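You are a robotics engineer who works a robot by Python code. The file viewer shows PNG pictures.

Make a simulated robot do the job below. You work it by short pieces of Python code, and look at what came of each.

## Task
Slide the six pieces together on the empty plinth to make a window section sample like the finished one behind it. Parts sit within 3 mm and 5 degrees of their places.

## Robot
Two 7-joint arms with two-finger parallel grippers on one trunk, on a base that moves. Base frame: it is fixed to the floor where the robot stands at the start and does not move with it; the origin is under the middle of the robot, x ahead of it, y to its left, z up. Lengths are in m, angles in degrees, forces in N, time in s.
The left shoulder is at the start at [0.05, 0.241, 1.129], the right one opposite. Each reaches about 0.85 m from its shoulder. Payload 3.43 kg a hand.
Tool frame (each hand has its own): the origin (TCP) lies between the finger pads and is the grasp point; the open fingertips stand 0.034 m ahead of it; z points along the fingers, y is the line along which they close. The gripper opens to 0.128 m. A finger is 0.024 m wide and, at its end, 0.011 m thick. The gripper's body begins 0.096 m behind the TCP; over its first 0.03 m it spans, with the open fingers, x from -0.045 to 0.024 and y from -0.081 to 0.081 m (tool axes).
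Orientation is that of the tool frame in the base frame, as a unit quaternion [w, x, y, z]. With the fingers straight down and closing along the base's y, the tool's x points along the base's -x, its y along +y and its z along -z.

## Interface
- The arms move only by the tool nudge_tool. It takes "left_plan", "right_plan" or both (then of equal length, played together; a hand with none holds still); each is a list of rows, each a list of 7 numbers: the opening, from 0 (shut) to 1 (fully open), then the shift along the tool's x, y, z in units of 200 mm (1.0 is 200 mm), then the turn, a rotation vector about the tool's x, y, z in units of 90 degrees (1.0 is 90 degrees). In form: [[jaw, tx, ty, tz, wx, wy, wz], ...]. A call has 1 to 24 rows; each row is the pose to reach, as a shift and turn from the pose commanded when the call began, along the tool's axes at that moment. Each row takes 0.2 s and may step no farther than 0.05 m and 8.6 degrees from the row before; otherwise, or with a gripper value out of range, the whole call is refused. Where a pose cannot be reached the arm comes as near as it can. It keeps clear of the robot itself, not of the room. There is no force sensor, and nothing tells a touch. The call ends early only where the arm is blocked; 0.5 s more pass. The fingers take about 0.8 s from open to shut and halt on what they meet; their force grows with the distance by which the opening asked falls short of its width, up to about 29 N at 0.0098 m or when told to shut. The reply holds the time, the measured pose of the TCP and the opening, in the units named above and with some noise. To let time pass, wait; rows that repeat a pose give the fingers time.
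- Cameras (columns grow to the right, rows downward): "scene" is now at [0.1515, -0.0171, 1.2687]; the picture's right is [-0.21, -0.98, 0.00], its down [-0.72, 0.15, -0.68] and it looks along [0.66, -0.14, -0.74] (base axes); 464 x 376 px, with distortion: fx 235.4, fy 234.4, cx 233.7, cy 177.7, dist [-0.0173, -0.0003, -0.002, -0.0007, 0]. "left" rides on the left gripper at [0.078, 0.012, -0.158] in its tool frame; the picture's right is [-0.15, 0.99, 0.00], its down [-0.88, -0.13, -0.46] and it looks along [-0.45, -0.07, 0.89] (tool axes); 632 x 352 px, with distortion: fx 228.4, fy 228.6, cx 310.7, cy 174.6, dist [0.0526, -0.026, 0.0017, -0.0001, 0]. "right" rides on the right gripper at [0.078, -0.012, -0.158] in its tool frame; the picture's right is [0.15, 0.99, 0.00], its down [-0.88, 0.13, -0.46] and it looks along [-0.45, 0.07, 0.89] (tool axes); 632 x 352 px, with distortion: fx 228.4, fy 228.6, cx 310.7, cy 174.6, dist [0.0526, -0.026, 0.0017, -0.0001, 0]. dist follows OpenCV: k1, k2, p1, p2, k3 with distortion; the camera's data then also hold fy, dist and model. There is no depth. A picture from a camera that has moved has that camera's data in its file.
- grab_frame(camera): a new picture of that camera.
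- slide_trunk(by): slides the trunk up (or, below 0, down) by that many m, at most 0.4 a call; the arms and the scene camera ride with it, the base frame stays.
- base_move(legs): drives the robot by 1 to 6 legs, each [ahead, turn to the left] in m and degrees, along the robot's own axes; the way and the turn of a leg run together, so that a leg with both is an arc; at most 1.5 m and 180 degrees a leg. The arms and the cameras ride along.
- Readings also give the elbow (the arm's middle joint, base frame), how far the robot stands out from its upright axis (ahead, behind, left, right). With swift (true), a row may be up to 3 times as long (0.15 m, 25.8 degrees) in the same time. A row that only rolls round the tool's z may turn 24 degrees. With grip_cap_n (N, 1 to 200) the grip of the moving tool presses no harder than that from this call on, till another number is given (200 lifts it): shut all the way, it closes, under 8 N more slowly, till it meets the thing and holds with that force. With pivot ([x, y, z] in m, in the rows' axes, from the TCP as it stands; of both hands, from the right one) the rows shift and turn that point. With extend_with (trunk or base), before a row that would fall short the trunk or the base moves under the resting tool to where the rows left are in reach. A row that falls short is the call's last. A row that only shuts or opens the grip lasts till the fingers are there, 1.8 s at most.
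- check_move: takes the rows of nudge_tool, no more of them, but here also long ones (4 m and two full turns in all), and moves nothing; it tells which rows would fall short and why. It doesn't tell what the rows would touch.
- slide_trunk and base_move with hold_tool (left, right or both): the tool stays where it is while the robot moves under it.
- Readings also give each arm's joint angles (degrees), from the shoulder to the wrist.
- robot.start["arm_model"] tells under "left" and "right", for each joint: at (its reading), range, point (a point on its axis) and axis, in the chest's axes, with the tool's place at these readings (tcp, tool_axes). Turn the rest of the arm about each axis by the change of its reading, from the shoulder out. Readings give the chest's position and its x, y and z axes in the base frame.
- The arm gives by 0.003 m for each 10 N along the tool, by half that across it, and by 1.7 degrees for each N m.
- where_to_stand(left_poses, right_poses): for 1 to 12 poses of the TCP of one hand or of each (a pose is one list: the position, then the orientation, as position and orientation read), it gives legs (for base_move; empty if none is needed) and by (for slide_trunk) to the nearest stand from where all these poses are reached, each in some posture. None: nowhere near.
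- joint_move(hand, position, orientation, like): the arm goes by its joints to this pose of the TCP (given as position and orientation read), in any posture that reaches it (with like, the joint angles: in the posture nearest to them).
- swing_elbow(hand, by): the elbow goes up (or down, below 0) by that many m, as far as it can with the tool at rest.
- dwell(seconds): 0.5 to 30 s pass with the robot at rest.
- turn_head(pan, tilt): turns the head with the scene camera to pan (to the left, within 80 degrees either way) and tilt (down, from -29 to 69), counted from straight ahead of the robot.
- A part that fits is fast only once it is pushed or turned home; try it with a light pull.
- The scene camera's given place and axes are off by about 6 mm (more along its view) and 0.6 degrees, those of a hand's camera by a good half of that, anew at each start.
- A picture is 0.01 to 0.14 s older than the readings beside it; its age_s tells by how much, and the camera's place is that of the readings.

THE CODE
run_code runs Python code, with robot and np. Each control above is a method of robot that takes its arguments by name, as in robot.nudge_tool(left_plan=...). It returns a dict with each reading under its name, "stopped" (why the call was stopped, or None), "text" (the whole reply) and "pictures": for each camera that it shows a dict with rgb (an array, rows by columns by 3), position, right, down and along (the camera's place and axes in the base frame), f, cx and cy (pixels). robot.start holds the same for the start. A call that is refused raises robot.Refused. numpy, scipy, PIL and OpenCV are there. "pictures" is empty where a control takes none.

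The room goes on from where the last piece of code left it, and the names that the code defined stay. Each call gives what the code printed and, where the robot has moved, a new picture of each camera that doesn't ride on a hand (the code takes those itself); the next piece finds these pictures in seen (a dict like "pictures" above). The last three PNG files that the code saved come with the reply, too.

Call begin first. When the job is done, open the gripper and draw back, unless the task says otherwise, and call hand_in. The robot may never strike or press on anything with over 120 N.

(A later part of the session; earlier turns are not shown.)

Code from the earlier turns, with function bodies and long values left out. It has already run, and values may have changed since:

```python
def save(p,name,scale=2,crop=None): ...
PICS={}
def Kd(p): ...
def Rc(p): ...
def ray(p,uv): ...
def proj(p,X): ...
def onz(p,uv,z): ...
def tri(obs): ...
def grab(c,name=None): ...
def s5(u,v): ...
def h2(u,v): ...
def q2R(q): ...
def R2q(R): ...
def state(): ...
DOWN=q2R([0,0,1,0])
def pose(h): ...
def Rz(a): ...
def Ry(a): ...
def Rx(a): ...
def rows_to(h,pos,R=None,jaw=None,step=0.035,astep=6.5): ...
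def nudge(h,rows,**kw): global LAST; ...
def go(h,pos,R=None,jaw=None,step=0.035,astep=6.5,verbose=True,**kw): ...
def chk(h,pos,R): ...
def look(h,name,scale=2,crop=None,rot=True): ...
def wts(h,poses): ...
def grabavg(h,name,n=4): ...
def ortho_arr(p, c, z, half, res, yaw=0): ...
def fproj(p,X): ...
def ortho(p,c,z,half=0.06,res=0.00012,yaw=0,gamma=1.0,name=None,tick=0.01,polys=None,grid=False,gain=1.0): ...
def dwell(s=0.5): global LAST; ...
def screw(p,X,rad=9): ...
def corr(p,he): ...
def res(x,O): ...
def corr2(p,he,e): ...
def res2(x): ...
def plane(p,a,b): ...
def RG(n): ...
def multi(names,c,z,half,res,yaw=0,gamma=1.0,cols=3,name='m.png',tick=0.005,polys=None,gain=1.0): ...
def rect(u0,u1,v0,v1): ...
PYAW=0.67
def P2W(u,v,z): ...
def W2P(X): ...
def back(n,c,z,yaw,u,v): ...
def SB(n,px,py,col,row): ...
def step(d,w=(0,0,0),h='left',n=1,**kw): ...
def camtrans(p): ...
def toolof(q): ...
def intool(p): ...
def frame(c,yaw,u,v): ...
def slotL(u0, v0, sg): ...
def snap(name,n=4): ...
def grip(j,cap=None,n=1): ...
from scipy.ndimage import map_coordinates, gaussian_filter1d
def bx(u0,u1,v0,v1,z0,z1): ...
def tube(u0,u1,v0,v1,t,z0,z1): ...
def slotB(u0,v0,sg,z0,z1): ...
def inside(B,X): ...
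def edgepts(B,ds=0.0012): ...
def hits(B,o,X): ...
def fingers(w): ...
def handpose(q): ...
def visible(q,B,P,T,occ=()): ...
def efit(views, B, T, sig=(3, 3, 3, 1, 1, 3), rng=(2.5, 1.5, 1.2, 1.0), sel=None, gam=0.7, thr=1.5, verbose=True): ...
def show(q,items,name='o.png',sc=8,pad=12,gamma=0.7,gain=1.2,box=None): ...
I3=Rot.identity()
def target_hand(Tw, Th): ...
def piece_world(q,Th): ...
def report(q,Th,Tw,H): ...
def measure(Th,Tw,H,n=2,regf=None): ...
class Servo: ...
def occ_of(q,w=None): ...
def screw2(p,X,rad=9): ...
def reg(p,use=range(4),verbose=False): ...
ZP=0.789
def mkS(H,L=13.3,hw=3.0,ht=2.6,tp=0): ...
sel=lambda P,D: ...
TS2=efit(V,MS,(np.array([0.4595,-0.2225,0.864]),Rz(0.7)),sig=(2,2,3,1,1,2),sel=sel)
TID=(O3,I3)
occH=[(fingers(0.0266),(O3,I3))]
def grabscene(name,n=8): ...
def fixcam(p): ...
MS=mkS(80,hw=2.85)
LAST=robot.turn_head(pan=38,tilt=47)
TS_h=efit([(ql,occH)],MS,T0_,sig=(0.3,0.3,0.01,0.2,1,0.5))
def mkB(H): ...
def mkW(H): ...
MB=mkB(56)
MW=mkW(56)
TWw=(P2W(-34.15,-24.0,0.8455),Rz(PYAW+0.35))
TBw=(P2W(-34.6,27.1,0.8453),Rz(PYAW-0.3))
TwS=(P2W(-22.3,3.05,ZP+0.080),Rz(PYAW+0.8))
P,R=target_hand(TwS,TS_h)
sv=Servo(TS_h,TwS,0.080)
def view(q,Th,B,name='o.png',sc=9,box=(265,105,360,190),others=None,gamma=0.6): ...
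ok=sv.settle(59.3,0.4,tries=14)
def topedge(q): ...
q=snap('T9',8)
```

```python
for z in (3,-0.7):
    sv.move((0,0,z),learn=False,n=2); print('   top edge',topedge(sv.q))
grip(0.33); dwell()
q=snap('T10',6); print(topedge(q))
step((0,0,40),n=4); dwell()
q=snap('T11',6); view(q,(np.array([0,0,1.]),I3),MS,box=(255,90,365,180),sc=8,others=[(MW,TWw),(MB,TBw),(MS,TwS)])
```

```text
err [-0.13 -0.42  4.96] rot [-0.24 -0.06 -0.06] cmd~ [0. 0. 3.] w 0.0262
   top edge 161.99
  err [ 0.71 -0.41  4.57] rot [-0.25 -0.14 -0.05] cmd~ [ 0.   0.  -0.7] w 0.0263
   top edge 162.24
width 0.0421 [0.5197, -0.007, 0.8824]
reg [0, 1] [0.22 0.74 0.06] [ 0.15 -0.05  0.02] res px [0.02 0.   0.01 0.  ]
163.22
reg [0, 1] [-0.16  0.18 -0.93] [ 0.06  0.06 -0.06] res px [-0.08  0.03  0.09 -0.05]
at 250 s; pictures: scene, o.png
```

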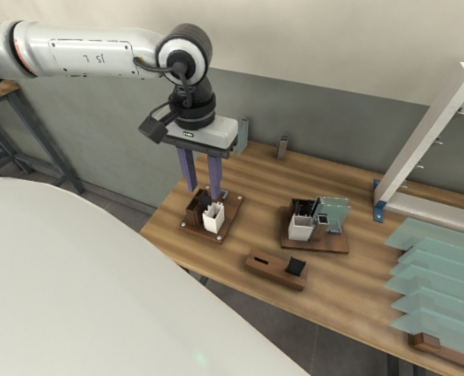

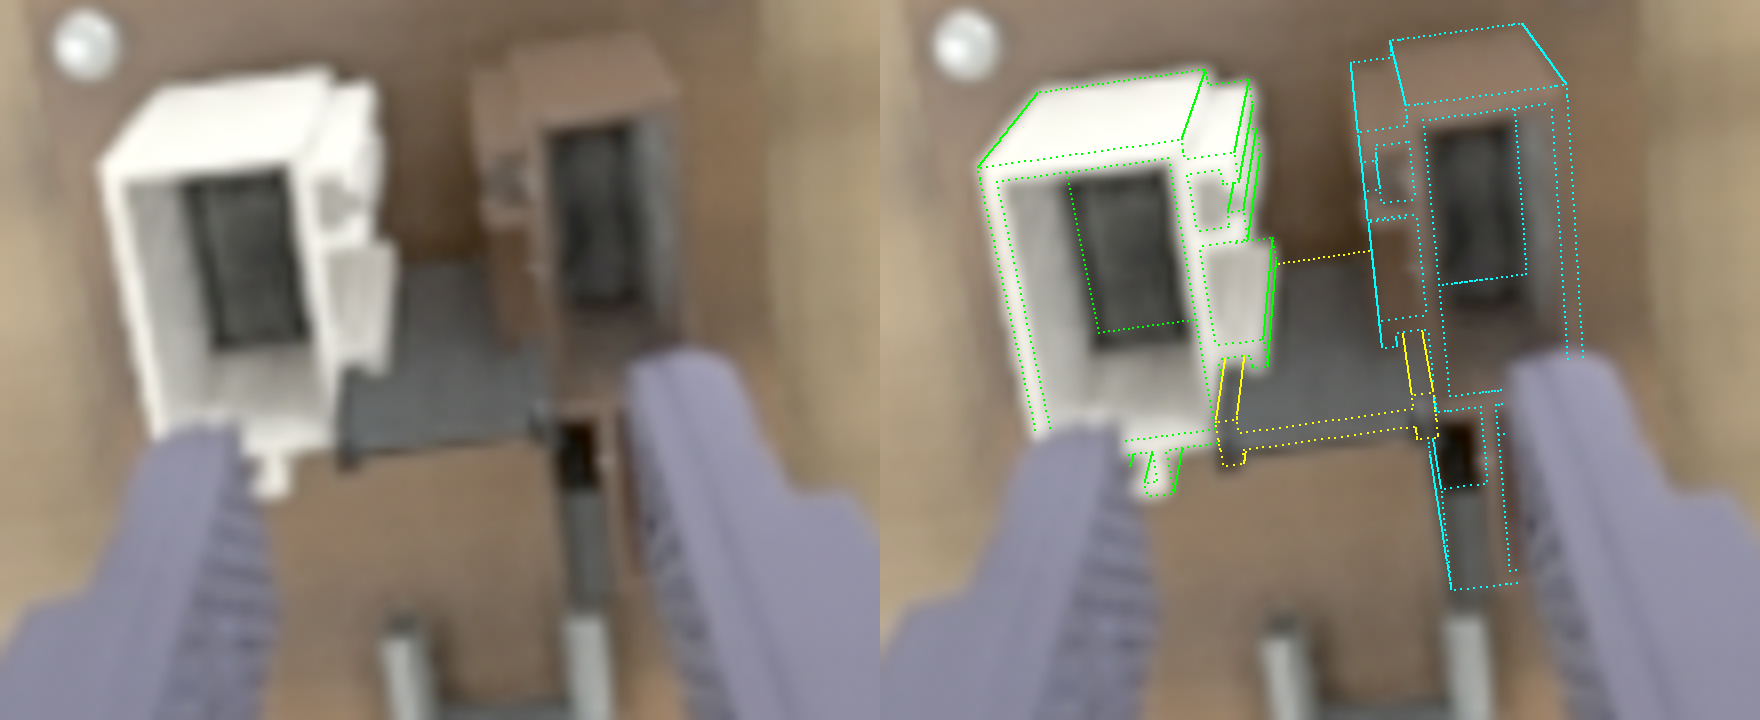

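```python
step((0,0,20),n=2); grip(1.0)
r=go('left',[0.60,-0.005,0.93],DOWN); dwell(); snap('U0',6)
r=go('left',[0.57,-0.11,0.93],DOWN); dwell(); snap('U1',6)
r=go('left',[0.50,-0.13,0.935],DOWN); dwell(); snap('U2',6)
def VV(ns,others=[]): return [(RG(n),[(fingers(PICS[n].get('w',0.128)),handpose(RG(n)))]+others) for n in ns]
PICS['T11']['w']=0.042
seltop=lambda P,D:P[:,2]>-22
TS1w=efit(VV(['T11','U0','U1','U2'],[(MW,TWw),(MB,TBw)]),MS,(TwS[0]+[0,0,0.003],TwS[1]),sig=(1,1,3,0.3,0.3,1),sel=seltop); print(W2P(TS1w[0]))
ims=[show(RG(n),[(MS,TS1w,[(MW,TWw),(MB,TBw)])],name=None,sc=8,gamma=0.6) for n in ['U1','U2']]
ims[0].save('a.png'); ims[1].save('b.png')
```

```text
width 0.1279 [0.5216, -0.0063, 0.9402]
left at [ 0.6011 -0.0062  0.93  ] err mm [ 1.1 -1.2  0. ] ang [0.23 0.46 0.  ] w 0.1279 t 253.2
reg [2, 3] [ 0.33 -0.02 -0.12] [-0.01 -0.07  0.01] res px [-0.03  0.    0.03  0.01]
left at [ 0.5679 -0.1074  0.9323] err mm [-2.1  2.6  2.3] ang [ 0.11 -0.11 -0.23] w 0.1279 t 254.9
reg [0, 1, 2, 3] [-0.42  0.41  0.34] [ 0.12  0.03 -0.03] res px [-0.04  0.01  0.01 -0.07  0.01  0.07  0.04 -0.01]
left at [ 0.4987 -0.1303  0.9332] err mm [-1.3 -0.3 -1.8] ang [ 0.   -0.11  0.34] w 0.1279 t 256.4
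reg [0, 1, 3] [ 0.86  0.62 -1.03] [ 0.02 -0.07 -0.02] res px [-0.07 -0.01  0.12  0.07 -0.01 -0.06]
fit t [519.81  -6.26 872.49] rot [-0.14  0.    0.24] n 438 med 0.18
[-21.6294   2.5798   0.8725]
at 257 s; pictures: scene, a.png, b.png
```

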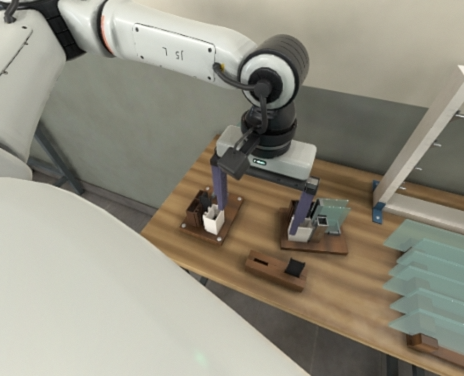

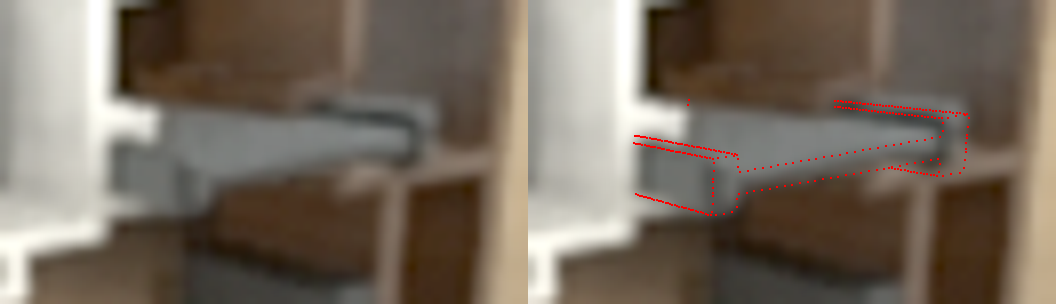

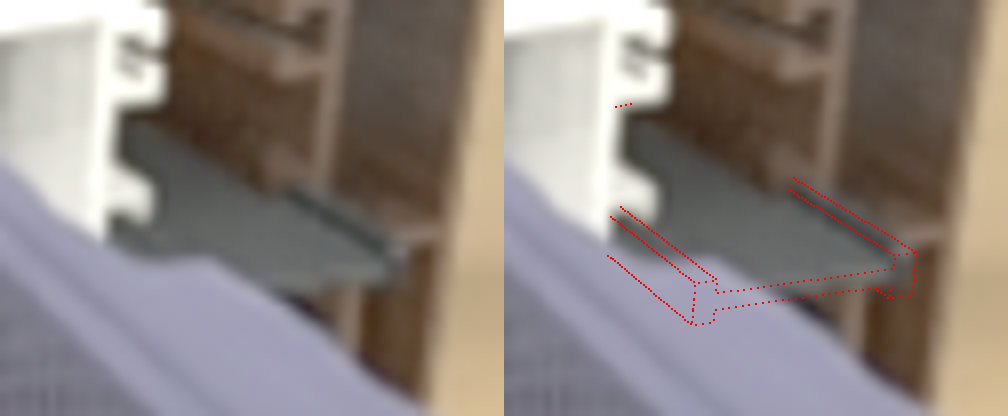

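```python
g=np.array([0.4597,-0.2233])
r=go('left',[*g,0.945],DOWN,jaw=0.33); 
r=go('left',[*g,0.915],DOWN,jaw=0.33); dwell()
q=snap('V0',6)
T_=efit([(q,occ_of(q))],MS,TS2,sig=(0.7,1,0.01,0.1,0.1,0.5),sel=sel)
show(q,[(MS,T_,occ_of(q))],name='b.png',sc=12,gamma=0.5); save(q,'a.png',2)
```

```text
left at [ 0.4597 -0.2242  0.9493] err mm [ 0.  -0.9  4.3] ang [0.11 0.   0.  ] w 0.1079 t 258.0
left at [ 0.4598 -0.2237  0.9155] err mm [ 0.1 -0.4  0.5] ang [0.11 0.   0.  ] w 0.092 t 258.7
reg [0, 1, 2, 3] [ 0.82  0.62 -0.81] [-0.    0.01 -0.09] res px [ 0.01  0.01 -0.02  0.06 -0.11  0.07  0.17 -0.18]
fit t [ 459.31 -223.22  863.52] rot [-0.45  0.27  0.37] n 138 med 0.09
at 260 s; pictures: scene, b.png, a.png
```

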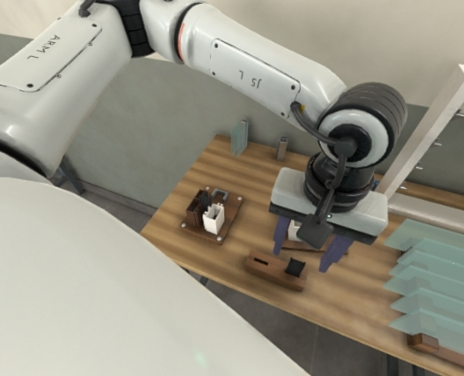

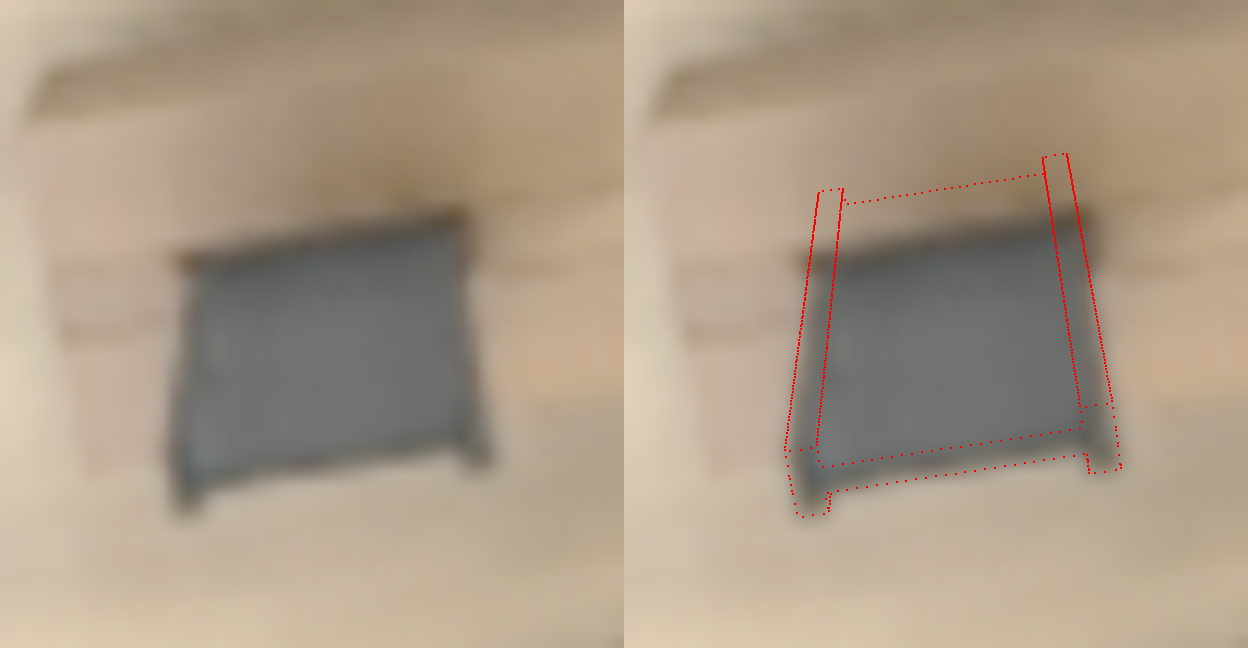

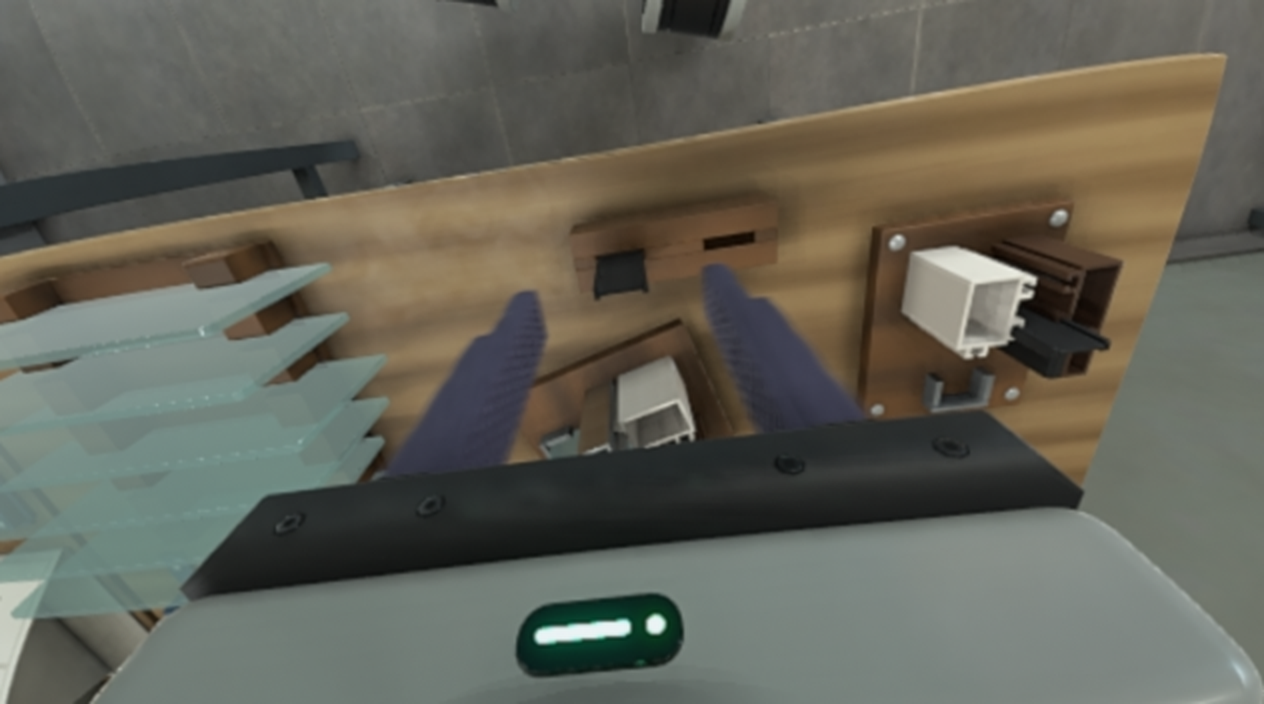

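```python
grip(0.33); dwell(1.0); print(LAST['left_width'])
Tg=(np.array([0.4596,-0.2238,0.879]),Rz(0.3))
sv=Servo(TID,Tg,0.0); sv.move((0,0,25),w=-sv.r); sv.move((0,0,10),n=2); ok=sv.settle(0,0.6,tries=10)
print(ok)
if np.abs(sv.e).max()<1.3:
    grip(0,15); dwell(1.0); print(LAST['left_width'])
    q=snap('V1',6); t,RH=handpose(q)
    T_=efit([(q,occ_of(q))],MS,TS2,sig=(0.7,1,0.01,0.3,0.3,0.5),sel=sel)
    TS_g=(RH.inv().apply(T_[0]-t),RH.inv()*T_[1]); print('in hand',TS_g[0]*1000,TS_g[1].as_euler('xyz',degrees=True))
    step((0,0,12),n=4); step((0,0,14),n=4); step((0,0,25),n=3); dwell()
    q=snap('V2',8); save(q,'a.png',2); print(LAST['left_width'])
```

```text
width 0.0428 [0.4598, -0.2235, 0.916]
0.0428
  err [ 0.58  0.39 36.98] rot [-0.09  0.12 -0.27] cmd~ [ 0.58  0.39 36.98] w 0.0428
  err [-0.22  0.04 23.09] rot [-0.11  0.06 -0.28] cmd~ [-0.11  0.02 24.05] w 0.0428
  err [0.2  0.24 6.81] rot [-0.05  0.01 -0.34] cmd~ [0.07 0.08 8.94] w 0.0428
  err [ 0.65 -0.56 -2.09] rot [-0.03  0.08 -0.28] cmd~ [ 0.16 -0.14 -0.52] w 0.0428
  err [ 0.54 -0.7  -0.26] rot [-0.15  0.06 -0.27] cmd~ [ 0.11 -0.14  0.51] w 0.0428
  err [ 0.64 -0.51 -1.96] rot [-0.06  0.09 -0.3 ] cmd~ [ 0.11 -0.09 -0.33] w 0.0428
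  err [ 0.52 -0.59 -0.44] rot [-0.14  0.04 -0.29] cmd~ [ 0.14 -0.14  0.  ] w 0.0428
True
width 0.026 [0.4599, -0.224, 0.879]
0.026
reg [0, 1, 2] [ 0.72 -0.03 -0.3 ] [-0.07 -0.02 -0.12] res px [ 0.01  0.05 -0.    0.   -0.   -0.05]
fit t [ 459.56 -223.72  863.52] rot [-0.38  0.3   0.26] n 151 med 0.12
in hand [ -0.6124   0.634  -14.9426] [-0.246   0.2642  0.2427]
reg [0, 1, 2, 3] [ 0.15 -0.37 -0.32] [-0.04  0.04 -0.12] res px [ 0.02  0.02 -0.03  0.02  0.01  0.04 -0.01 -0.09]
0.026
at 274 s; pictures: scene, a.png
```

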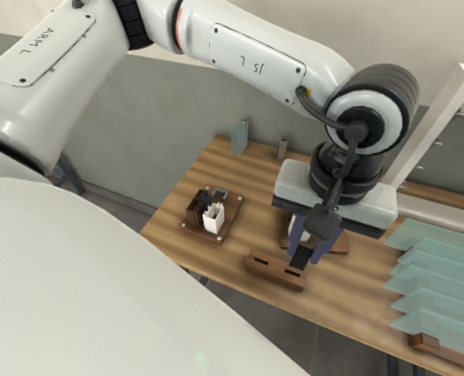

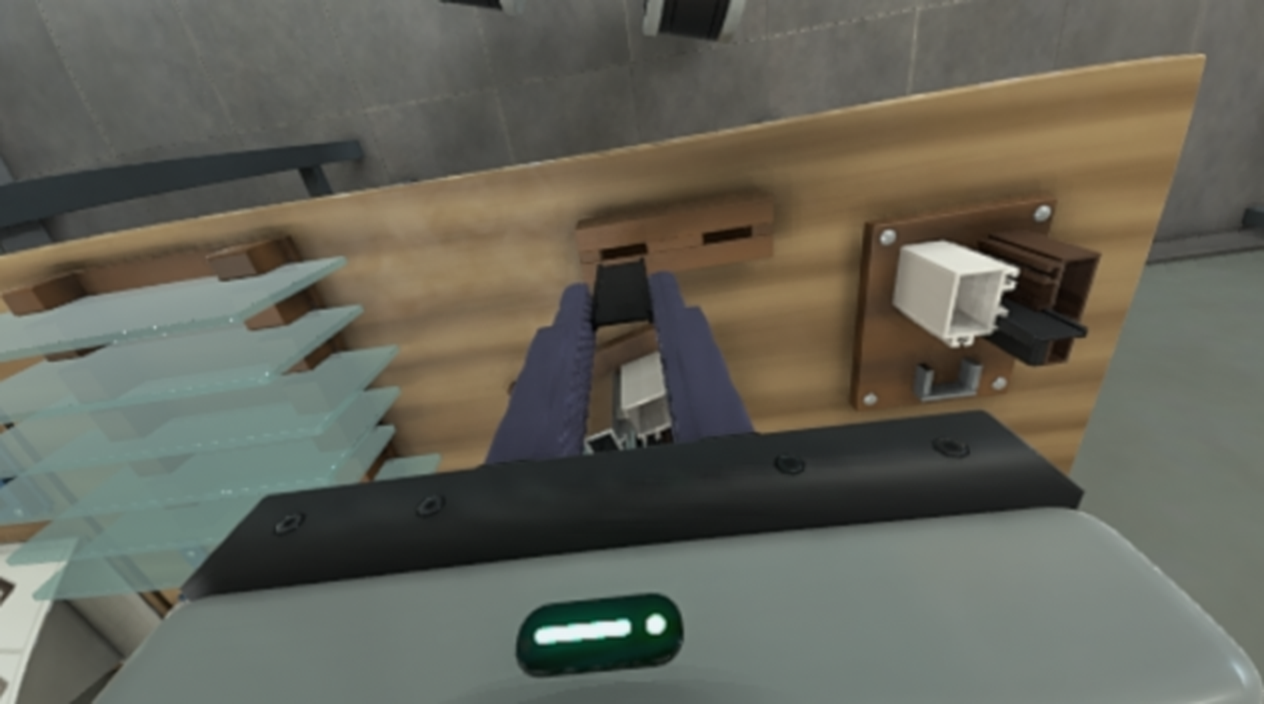

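```python
r=go('left',[0.46,-0.2,1.0],DOWN,step=0.025)
r=go('left',[0.55,-0.10,1.0],Rz(PYAW)*DOWN)
r=go('left',[0.60,-0.10,0.96],Rz(PYAW)*DOWN); dwell()
ql=intool(grabavg('left','V3',10))
MS=mkS(81,hw=2.85)
TS_h=efit([(ql,occH)],MS,(np.array([-0.0007,0.0006,-0.0146]),Rz(0.1)),sig=(0.3,0.3,0.01,0.2,1,0.5)); print((TS_h[0]+TS_h[1].apply([0,0,-0.081]))*1000)
show(ql,[(MS,TS_h,occH)],name='b.png',sc=14,gamma=0.5)
TwS=(P2W(-46.4,3.0,ZP+0.081),Rz(PYAW+0.5))
P,R=target_hand(TwS,TS_h); print(P)
r=go('left',[0.60,-0.10,0.99],R)
r=go('left',P+[0,0,0.10],R)
r=go('left',P+[0,0,0.073],R); dwell()
sv=Servo(TS_h,TwS,0.081)
sv.move((0,0,68),w=-sv.r); sv.move((0,0,65)); sv.move((0,0,62.5))
OTH=[(MW,TWw),(MB,TBw),(mkS(83,hw=2.85),TS1w)]
q=snap('V4',8); view(q,TS_h,MS,others=OTH)
```

```text
left at [ 0.4591 -0.2006  0.9996] err mm [-0.9 -0.6 -0.4] ang [ 0.23 -0.23  0.11] w 0.026 t 275.6
left at [ 0.5537 -0.0986  1.0001] err mm [3.7 1.4 0.1] ang [ 0.34  0.12 -0.21] w 0.026 t 276.9
left at [ 0.5976 -0.0994  0.9627] err mm [-2.4  0.6  2.7] ang [-0.11 -0.23  0.25] w 0.026 t 277.8
fit t [ -0.55   0.38 -14.6 ] rot [-0.06 -0.48  0.16] n 237 med 0.1
[  0.1317   0.2954 -95.5971]
[ 0.4957 -0.0065  0.8846]
left at [ 0.5996 -0.1     0.9877] err mm [-0.4  0.  -2.3] ang [-0.06  0.32  0.02] w 0.026 t 279.0
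left at [ 0.4956 -0.0063  0.984 ] err mm [-0.1  0.2 -0.6] ang [-0.17 -0.25 -0.09] w 0.026 t 280.3
left at [ 0.4962 -0.0066  0.9579] err mm [ 0.5 -0.1  0.3] ang [-0.06 -0.02 -0.09] w 0.026 t 281.0
  err [ 0.06 -0.45 72.98] rot [ 0.06  0.08 -0.06] cmd~ [ 0.06 -0.45 72.98] w 0.026
  err [-0.01 -0.66 68.39] rot [ 0.02 -0.01 -0.1 ] cmd~ [-0.01 -0.33 68.2 ] w 0.026
reg [0] [-0.18 -0.06 -0.04] [-0.02  0.05  0.  ] res px [-0.   -0.01]
  err [-0.21  0.5  63.09] rot [-0.    0.   -0.09] cmd~ [-0.07  0.17 64.36] w 0.026
  err [-0.15  0.47 61.55] rot [-0.01 -0.08 -0.05] cmd~ [-0.04  0.12 62.26] w 0.026
reg [0, 1] [0.19 0.09 0.31] [ 0.03 -0.06 -0.05] res px [ 0.04  0.03 -0.04 -0.02]
at 285 s; pictures: scene, b.png, o.png
```

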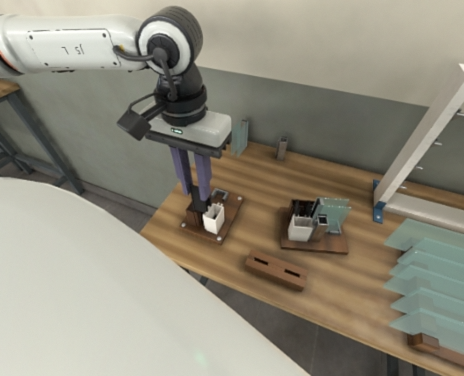

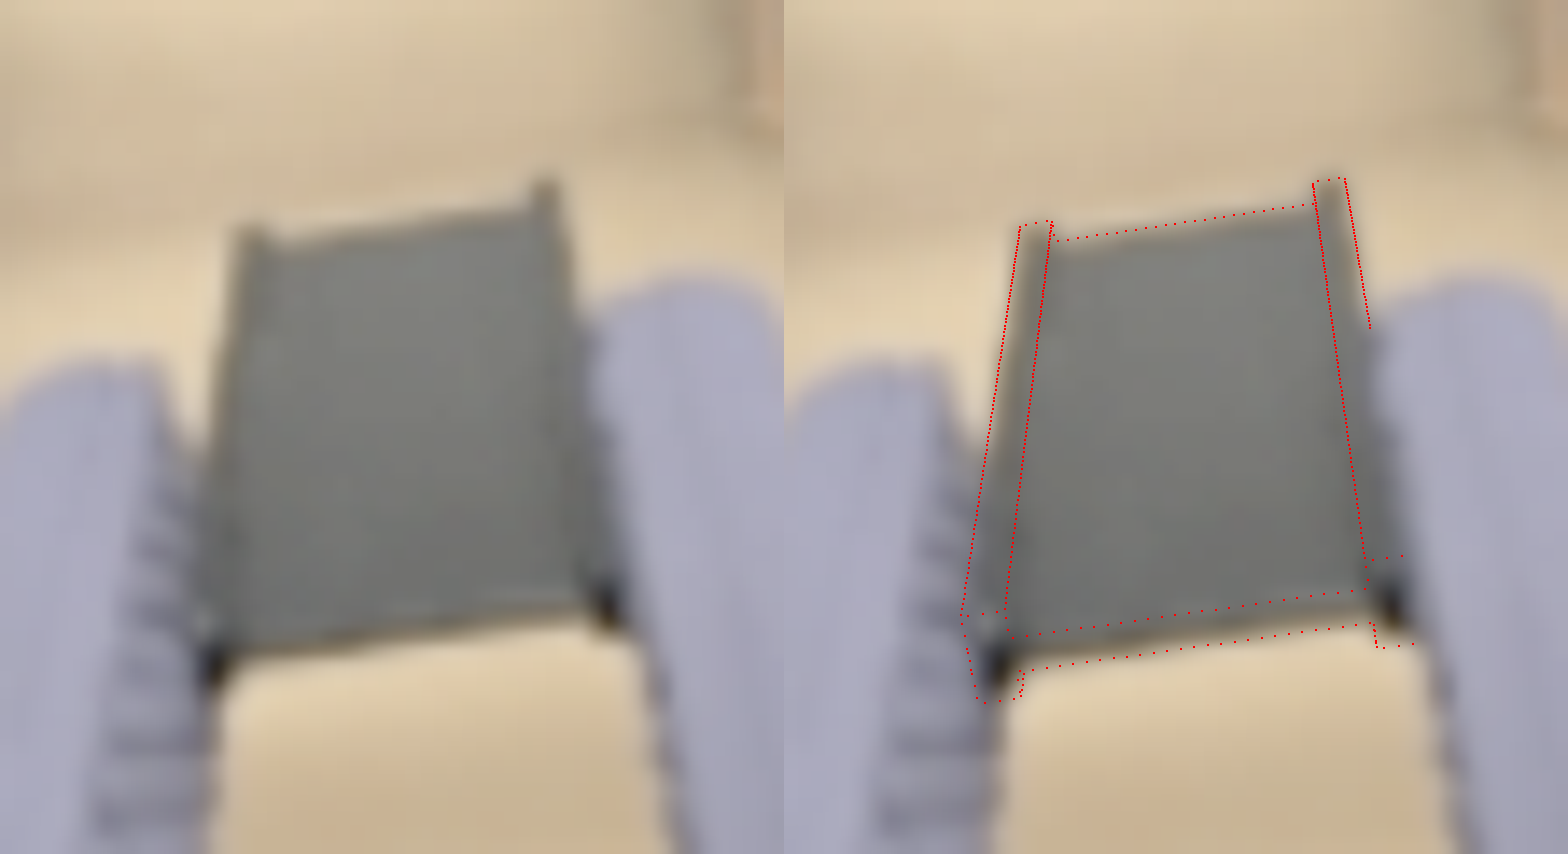

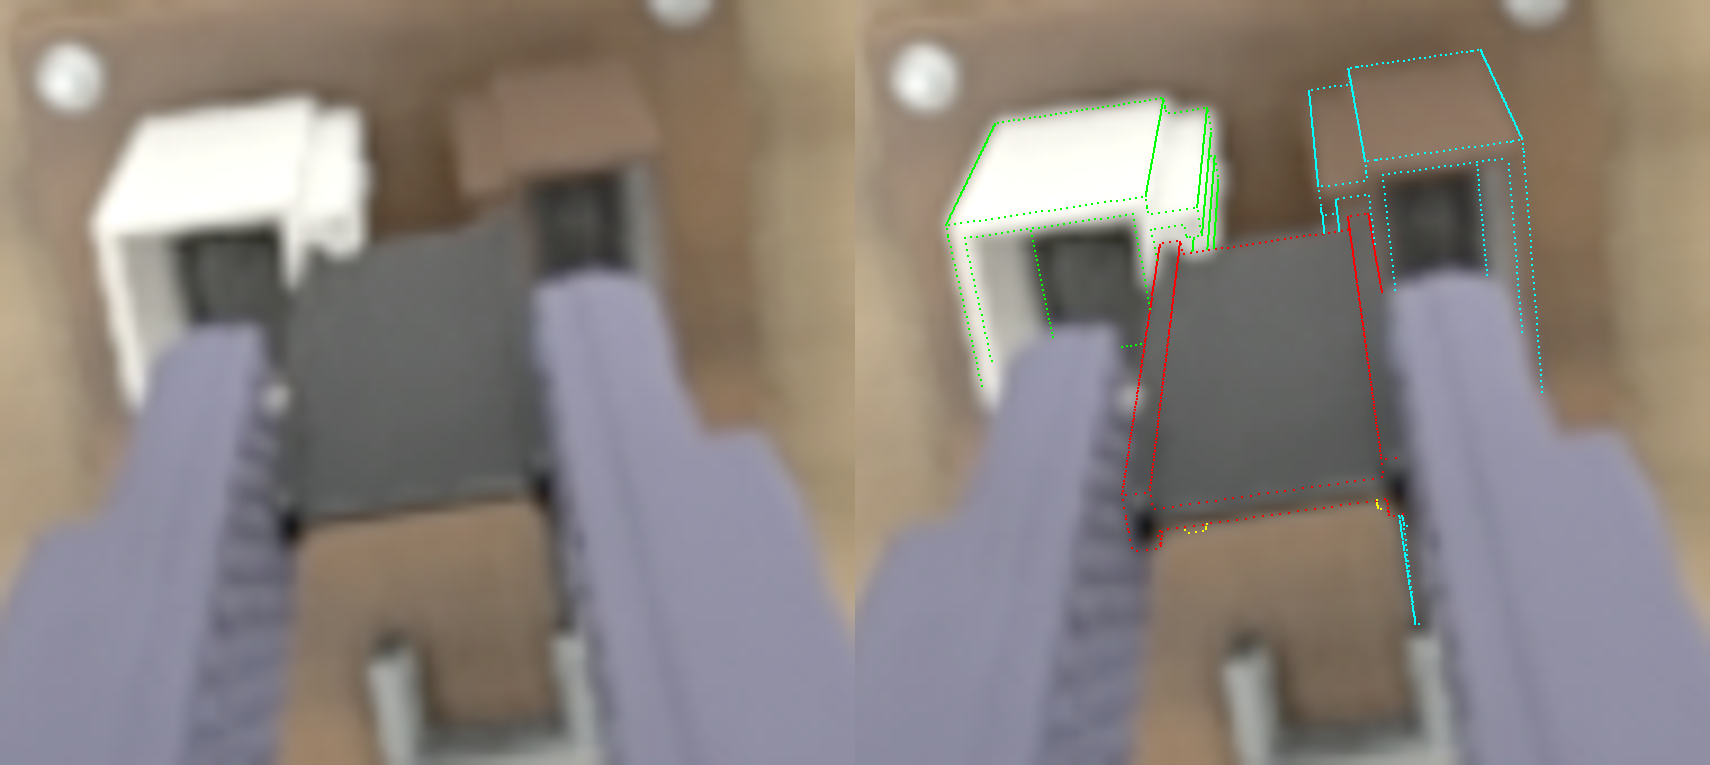

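```python
ok=sv.settle(60.3,0.4,tries=16); print(ok, topedge(sv.q))
if ok:
    sv.move((0,0,50),learn=False,n=4); print(topedge(sv.q))
    q=snap('V5',8); view(q,TS_h,MS,others=OTH)
```

```text
err [-0.09  0.32 59.35] rot [ 0.09  0.03 -0.1 ] cmd~ [-0.02  0.06 60.11] w 0.026
  err [ 0.81  0.95 61.19] rot [ 0.03  0.03 -0.07] cmd~ [ 0.13  0.16 61.03] w 0.026
  err [-0.25  0.51 59.73] rot [-0.01 -0.08 -0.1 ] cmd~ [-0.04  0.12 60.07] w 0.026
  err [-0.05  0.52 60.38] rot [-0.03 -0.03 -0.03] cmd~ [-0.01  0.24 60.65] w 0.026
  err [-0.09  0.48 60.38] rot [-0.01 -0.03 -0.06] cmd~ [ 0.01  0.14 60.36] w 0.026
  err [-0.84 -0.86 61.98] rot [ 0.03 -0.05 -0.13] cmd~ [-0.11 -0.08 61.17] w 0.026
  err [-0.61 -0.83 60.13] rot [ 0.01  0.08 -0.1 ] cmd~ [-0.09 -0.08 60.35] w 0.026
  err [-0.57 -0.84 60.23] rot [ 0.01  0.07 -0.09] cmd~ [-0.25 -0.22 60.79] w 0.026
  err [-0.58 -0.86 60.28] rot [ 0.01  0.07 -0.09] cmd~ [-0.14 -0.21 60.31] w 0.026
  err [ 0.36 -0.45 61.27] rot [-0.01  0.01 -0.1 ] cmd~ [-0.03 -0.2  61.1 ] w 0.026
  err [ 0.37 -0.47 59.96] rot [ 0.   -0.03 -0.08] cmd~ [-0.02 -0.27 60.26] w 0.026
  err [ 0.24  0.47 59.31] rot [ 0.03  0.13 -0.08] cmd~ [ 0.07  0.05 60.57] w 0.026
  err [ 0.21  0.4  59.39] rot [ 0.02  0.13 -0.07] cmd~ [ 0.06  0.05 60.09] w 0.026
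True 162.02
  err [ 0.4  -0.01 51.21] rot [ 0.01  0.07 -0.08] cmd~ [ 0.  0. 50.] w 0.026
163.74
reg [0, 1] [-0.26  0.18 -0.32] [ 0.06  0.08 -0.05] res px [-0.02  0.02  0.03 -0.04]
at 298 s; pictures: scene, o.png
```

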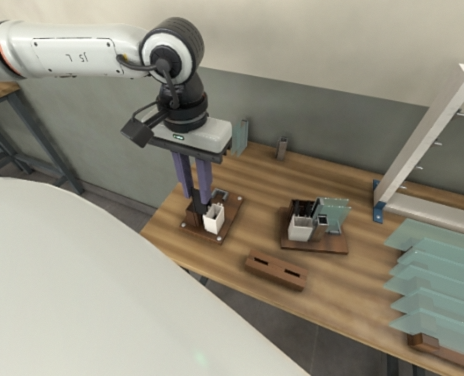

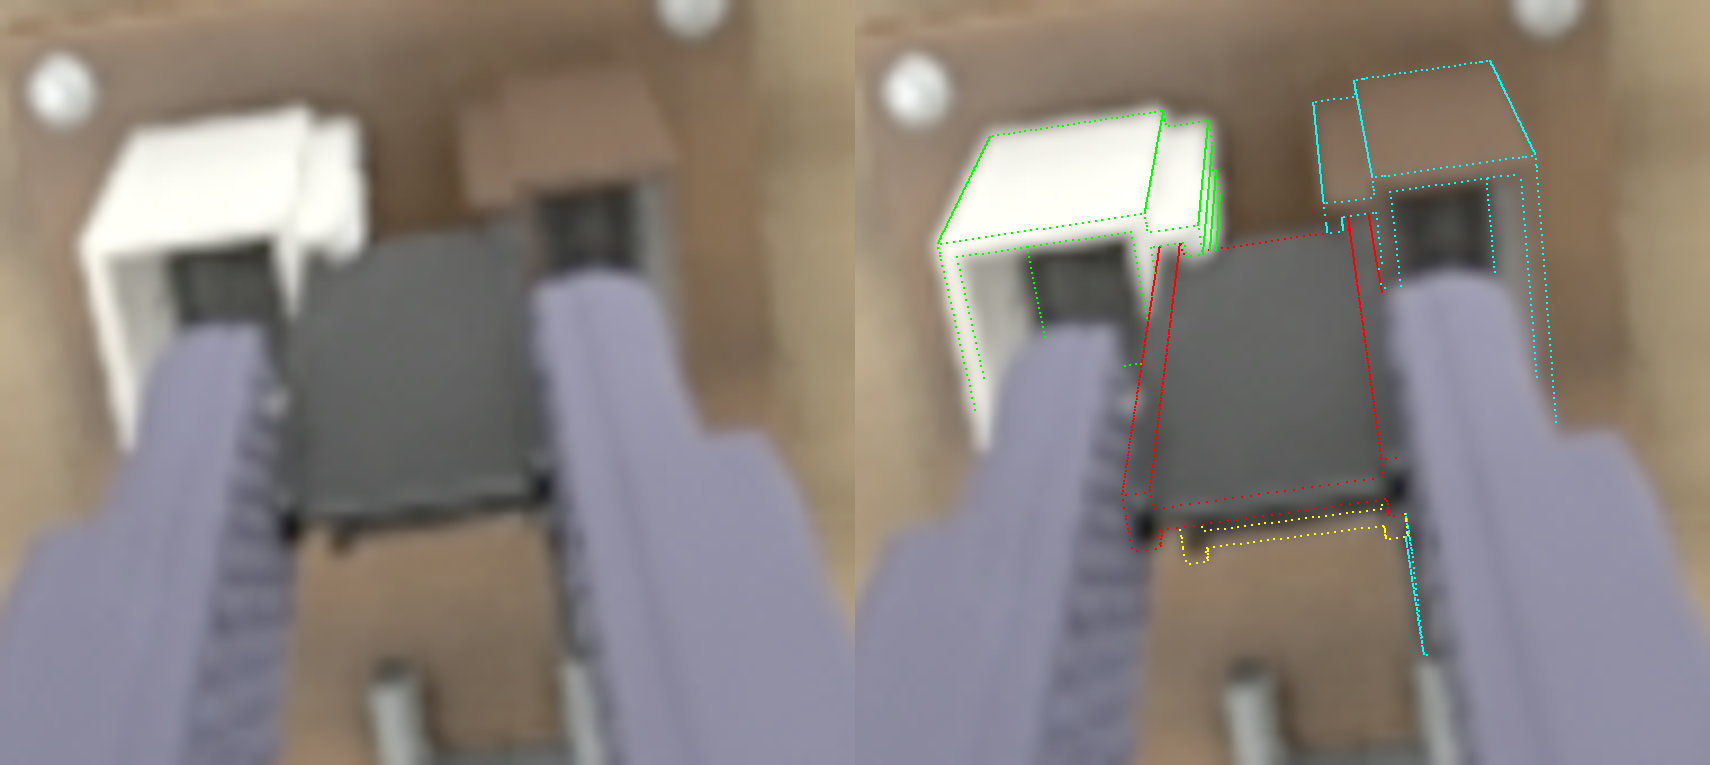

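```python
for z in (41,31,21,11):
    sv.move((0,0,z),learn=False,n=3)
    if abs(sv.e[2]-z)>3: break
q=snap('V6',8); view(q,TS_h,MS,box=(255,115,365,200),sc=8,others=OTH)
```

```text
err [ 0.18  0.1  41.6 ] rot [-0.03  0.01 -0.08] cmd~ [ 0.  0. 41.] w 0.026
  err [-0.03  0.58 32.19] rot [-0.01 -0.01 -0.02] cmd~ [ 0.  0. 31.] w 0.026
  err [ 0.08 -0.88 21.32] rot [ 0.17 -0.07 -0.06] cmd~ [ 0.  0. 21.] w 0.026
  err [ 0.73 -0.47 11.2 ] rot [0.06 0.07 0.01] cmd~ [ 0.  0. 11.] w 0.026
reg [0, 1] [ 0.15 -0.03 -0.82] [ 0.01  0.   -0.02] res px [-0.07  0.02  0.07 -0.02]
at 304 s; pictures: scene, o.png
```

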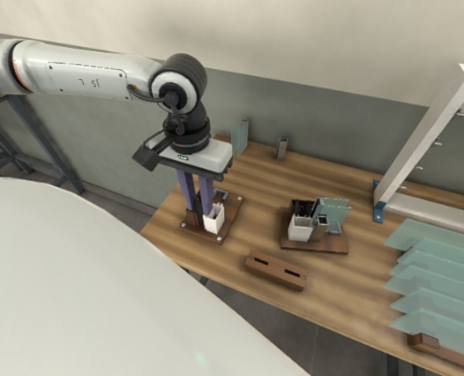

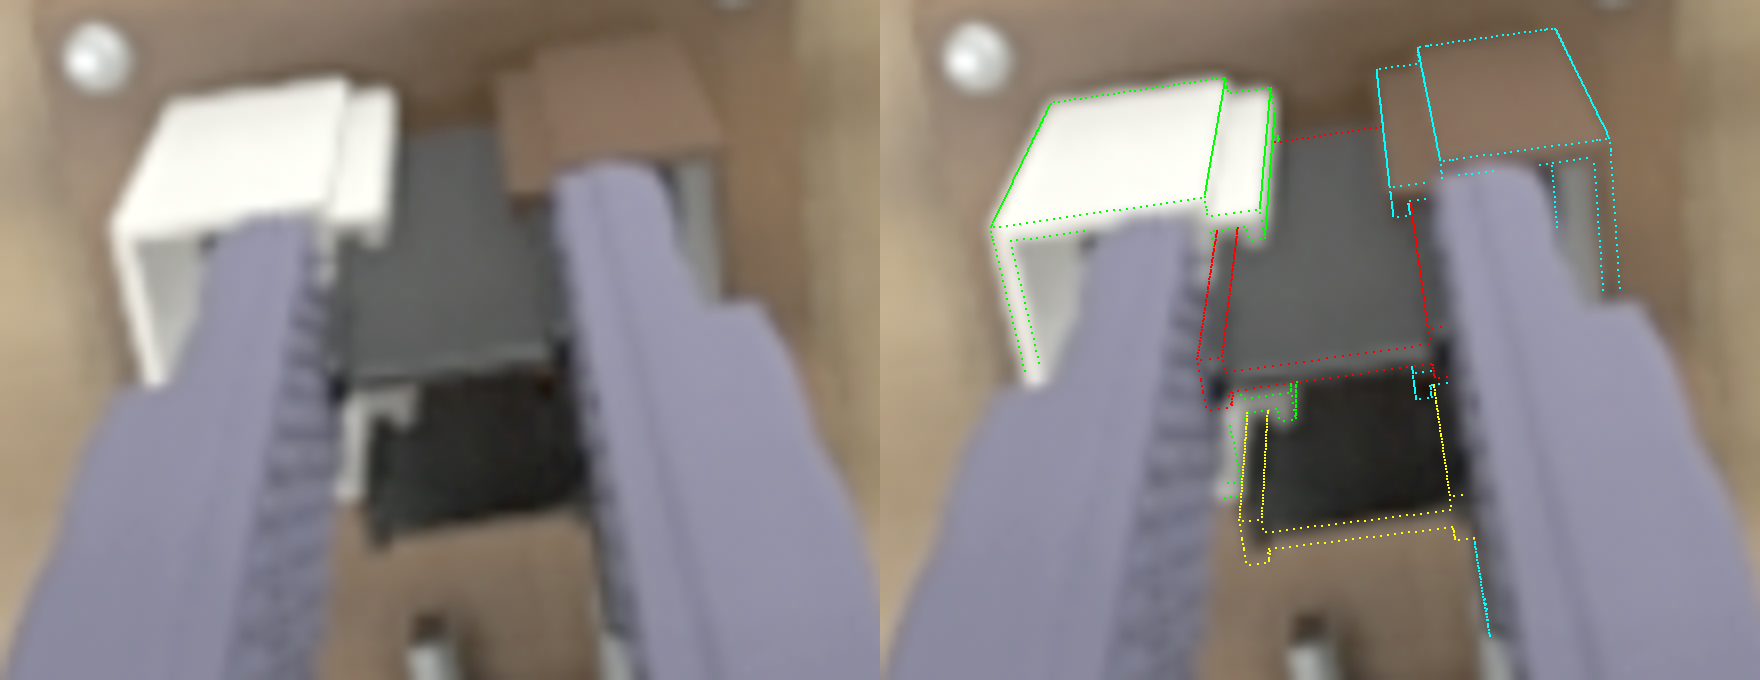

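```python
for z in (4,-0.5,-2.5):
    sv.move((0,0,z),learn=False,n=2)
step((0,0,3)); grip(0.33); dwell()
step((0,0,55),n=5); grip(1.0)
r=go('left',P2W(35,-8,0.935),Rz(PYAW)*DOWN); dwell()
r=go('left',P2W(35,-8,0.86),Rz(PYAW)*DOWN,step=0.02); dwell()
q=snap('V7',8)
multi(['V7','V7'],P2W(-20,0,0),[0.8455,0.872],(0.045,0.045),0.00012,yaw=PYAW,gamma=0.6,cols=2)
```

```text
err [0.26 0.79 4.43] rot [-0.15  0.09 -0.08] cmd~ [0. 0. 4.] w 0.026
  err [0.32 0.73 0.95] rot [-0.09 -0.05  0.  ] cmd~ [ 0.   0.  -0.5] w 0.026
  err [0.36 0.72 0.9 ] rot [-0.08 -0.06  0.02] cmd~ [ 0.   0.  -2.5] w 0.026
width 0.0422 [0.4965, -0.0067, 0.8862]
width 0.1279 [0.4954, -0.0049, 0.9408]
left at [ 0.5775 -0.0181  0.9352] err mm [ 0.9 -1.9  0.2] ang [0.23 0.35 0.25] w 0.1279 t 312.8
left at [ 0.5771 -0.0153  0.8585] err mm [ 0.5  0.9 -1.5] ang [-0.11 -0.   -0.21] w 0.1279 t 314.4
reg [0, 2, 3] [-0.41  0.33 -0.11] [ 0.11  0.06 -0.06] res px [-0.01  0.02  0.09  0.03 -0.06 -0.07]
at 315 s; pictures: scene, m.png
```

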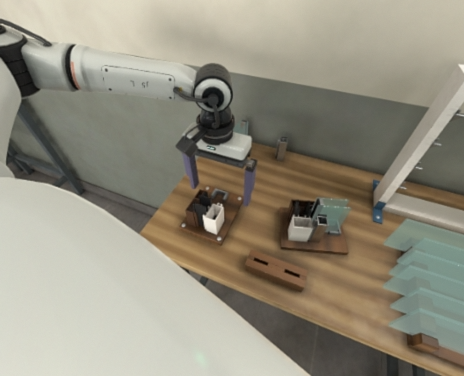

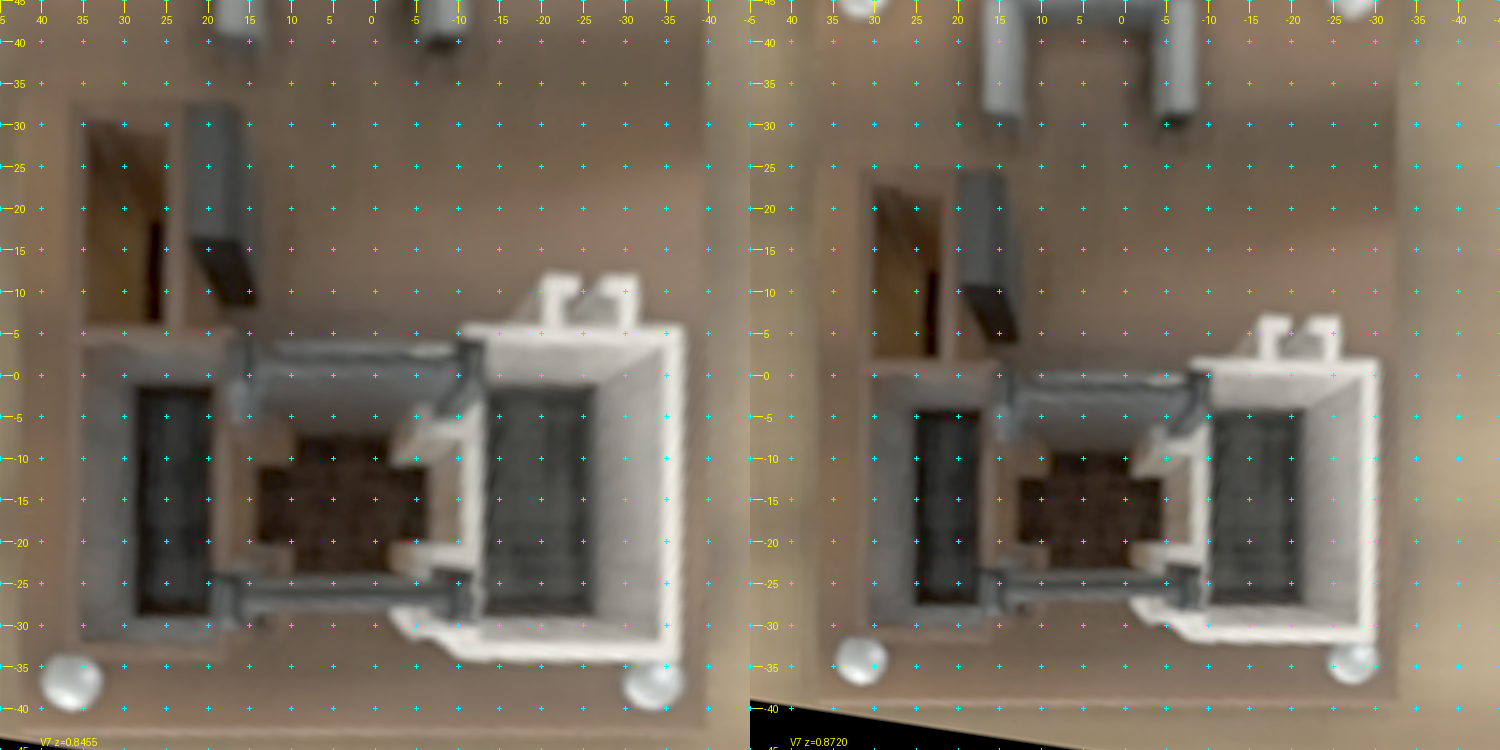

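```python
r=go('left',P2W(35,-8,0.95),Rz(PYAW)*DOWN,step=0.025)
multi(['P1','P2','P5','B0','B3','W0'],(0.80,0.024),0.874,(0.045,0.025),0.0001,yaw=175,gamma=0.8,cols=3,name='m1.png')
multi(['B0','P4','P3','C4','B3','B1'],(0.815,-0.103),0.848,(0.025,0.025),0.0001,yaw=0,gamma=0.7,cols=3,name='m2.png')
multi(['C8','P1','C5','U0','W0','B6'],P2W(45,3,0),0.803,(0.02,0.025),0.0001,yaw=PYAW,gamma=0.8,cols=3,name='m3.png')
```

```text
left at [ 0.5751 -0.0164  0.9501] err mm [-1.5 -0.2  0.1] ang [0.23 0.   0.25] w 0.1279 t 316.2
at 316 s; pictures: scene, m1.png, m2.png, m3.png
```

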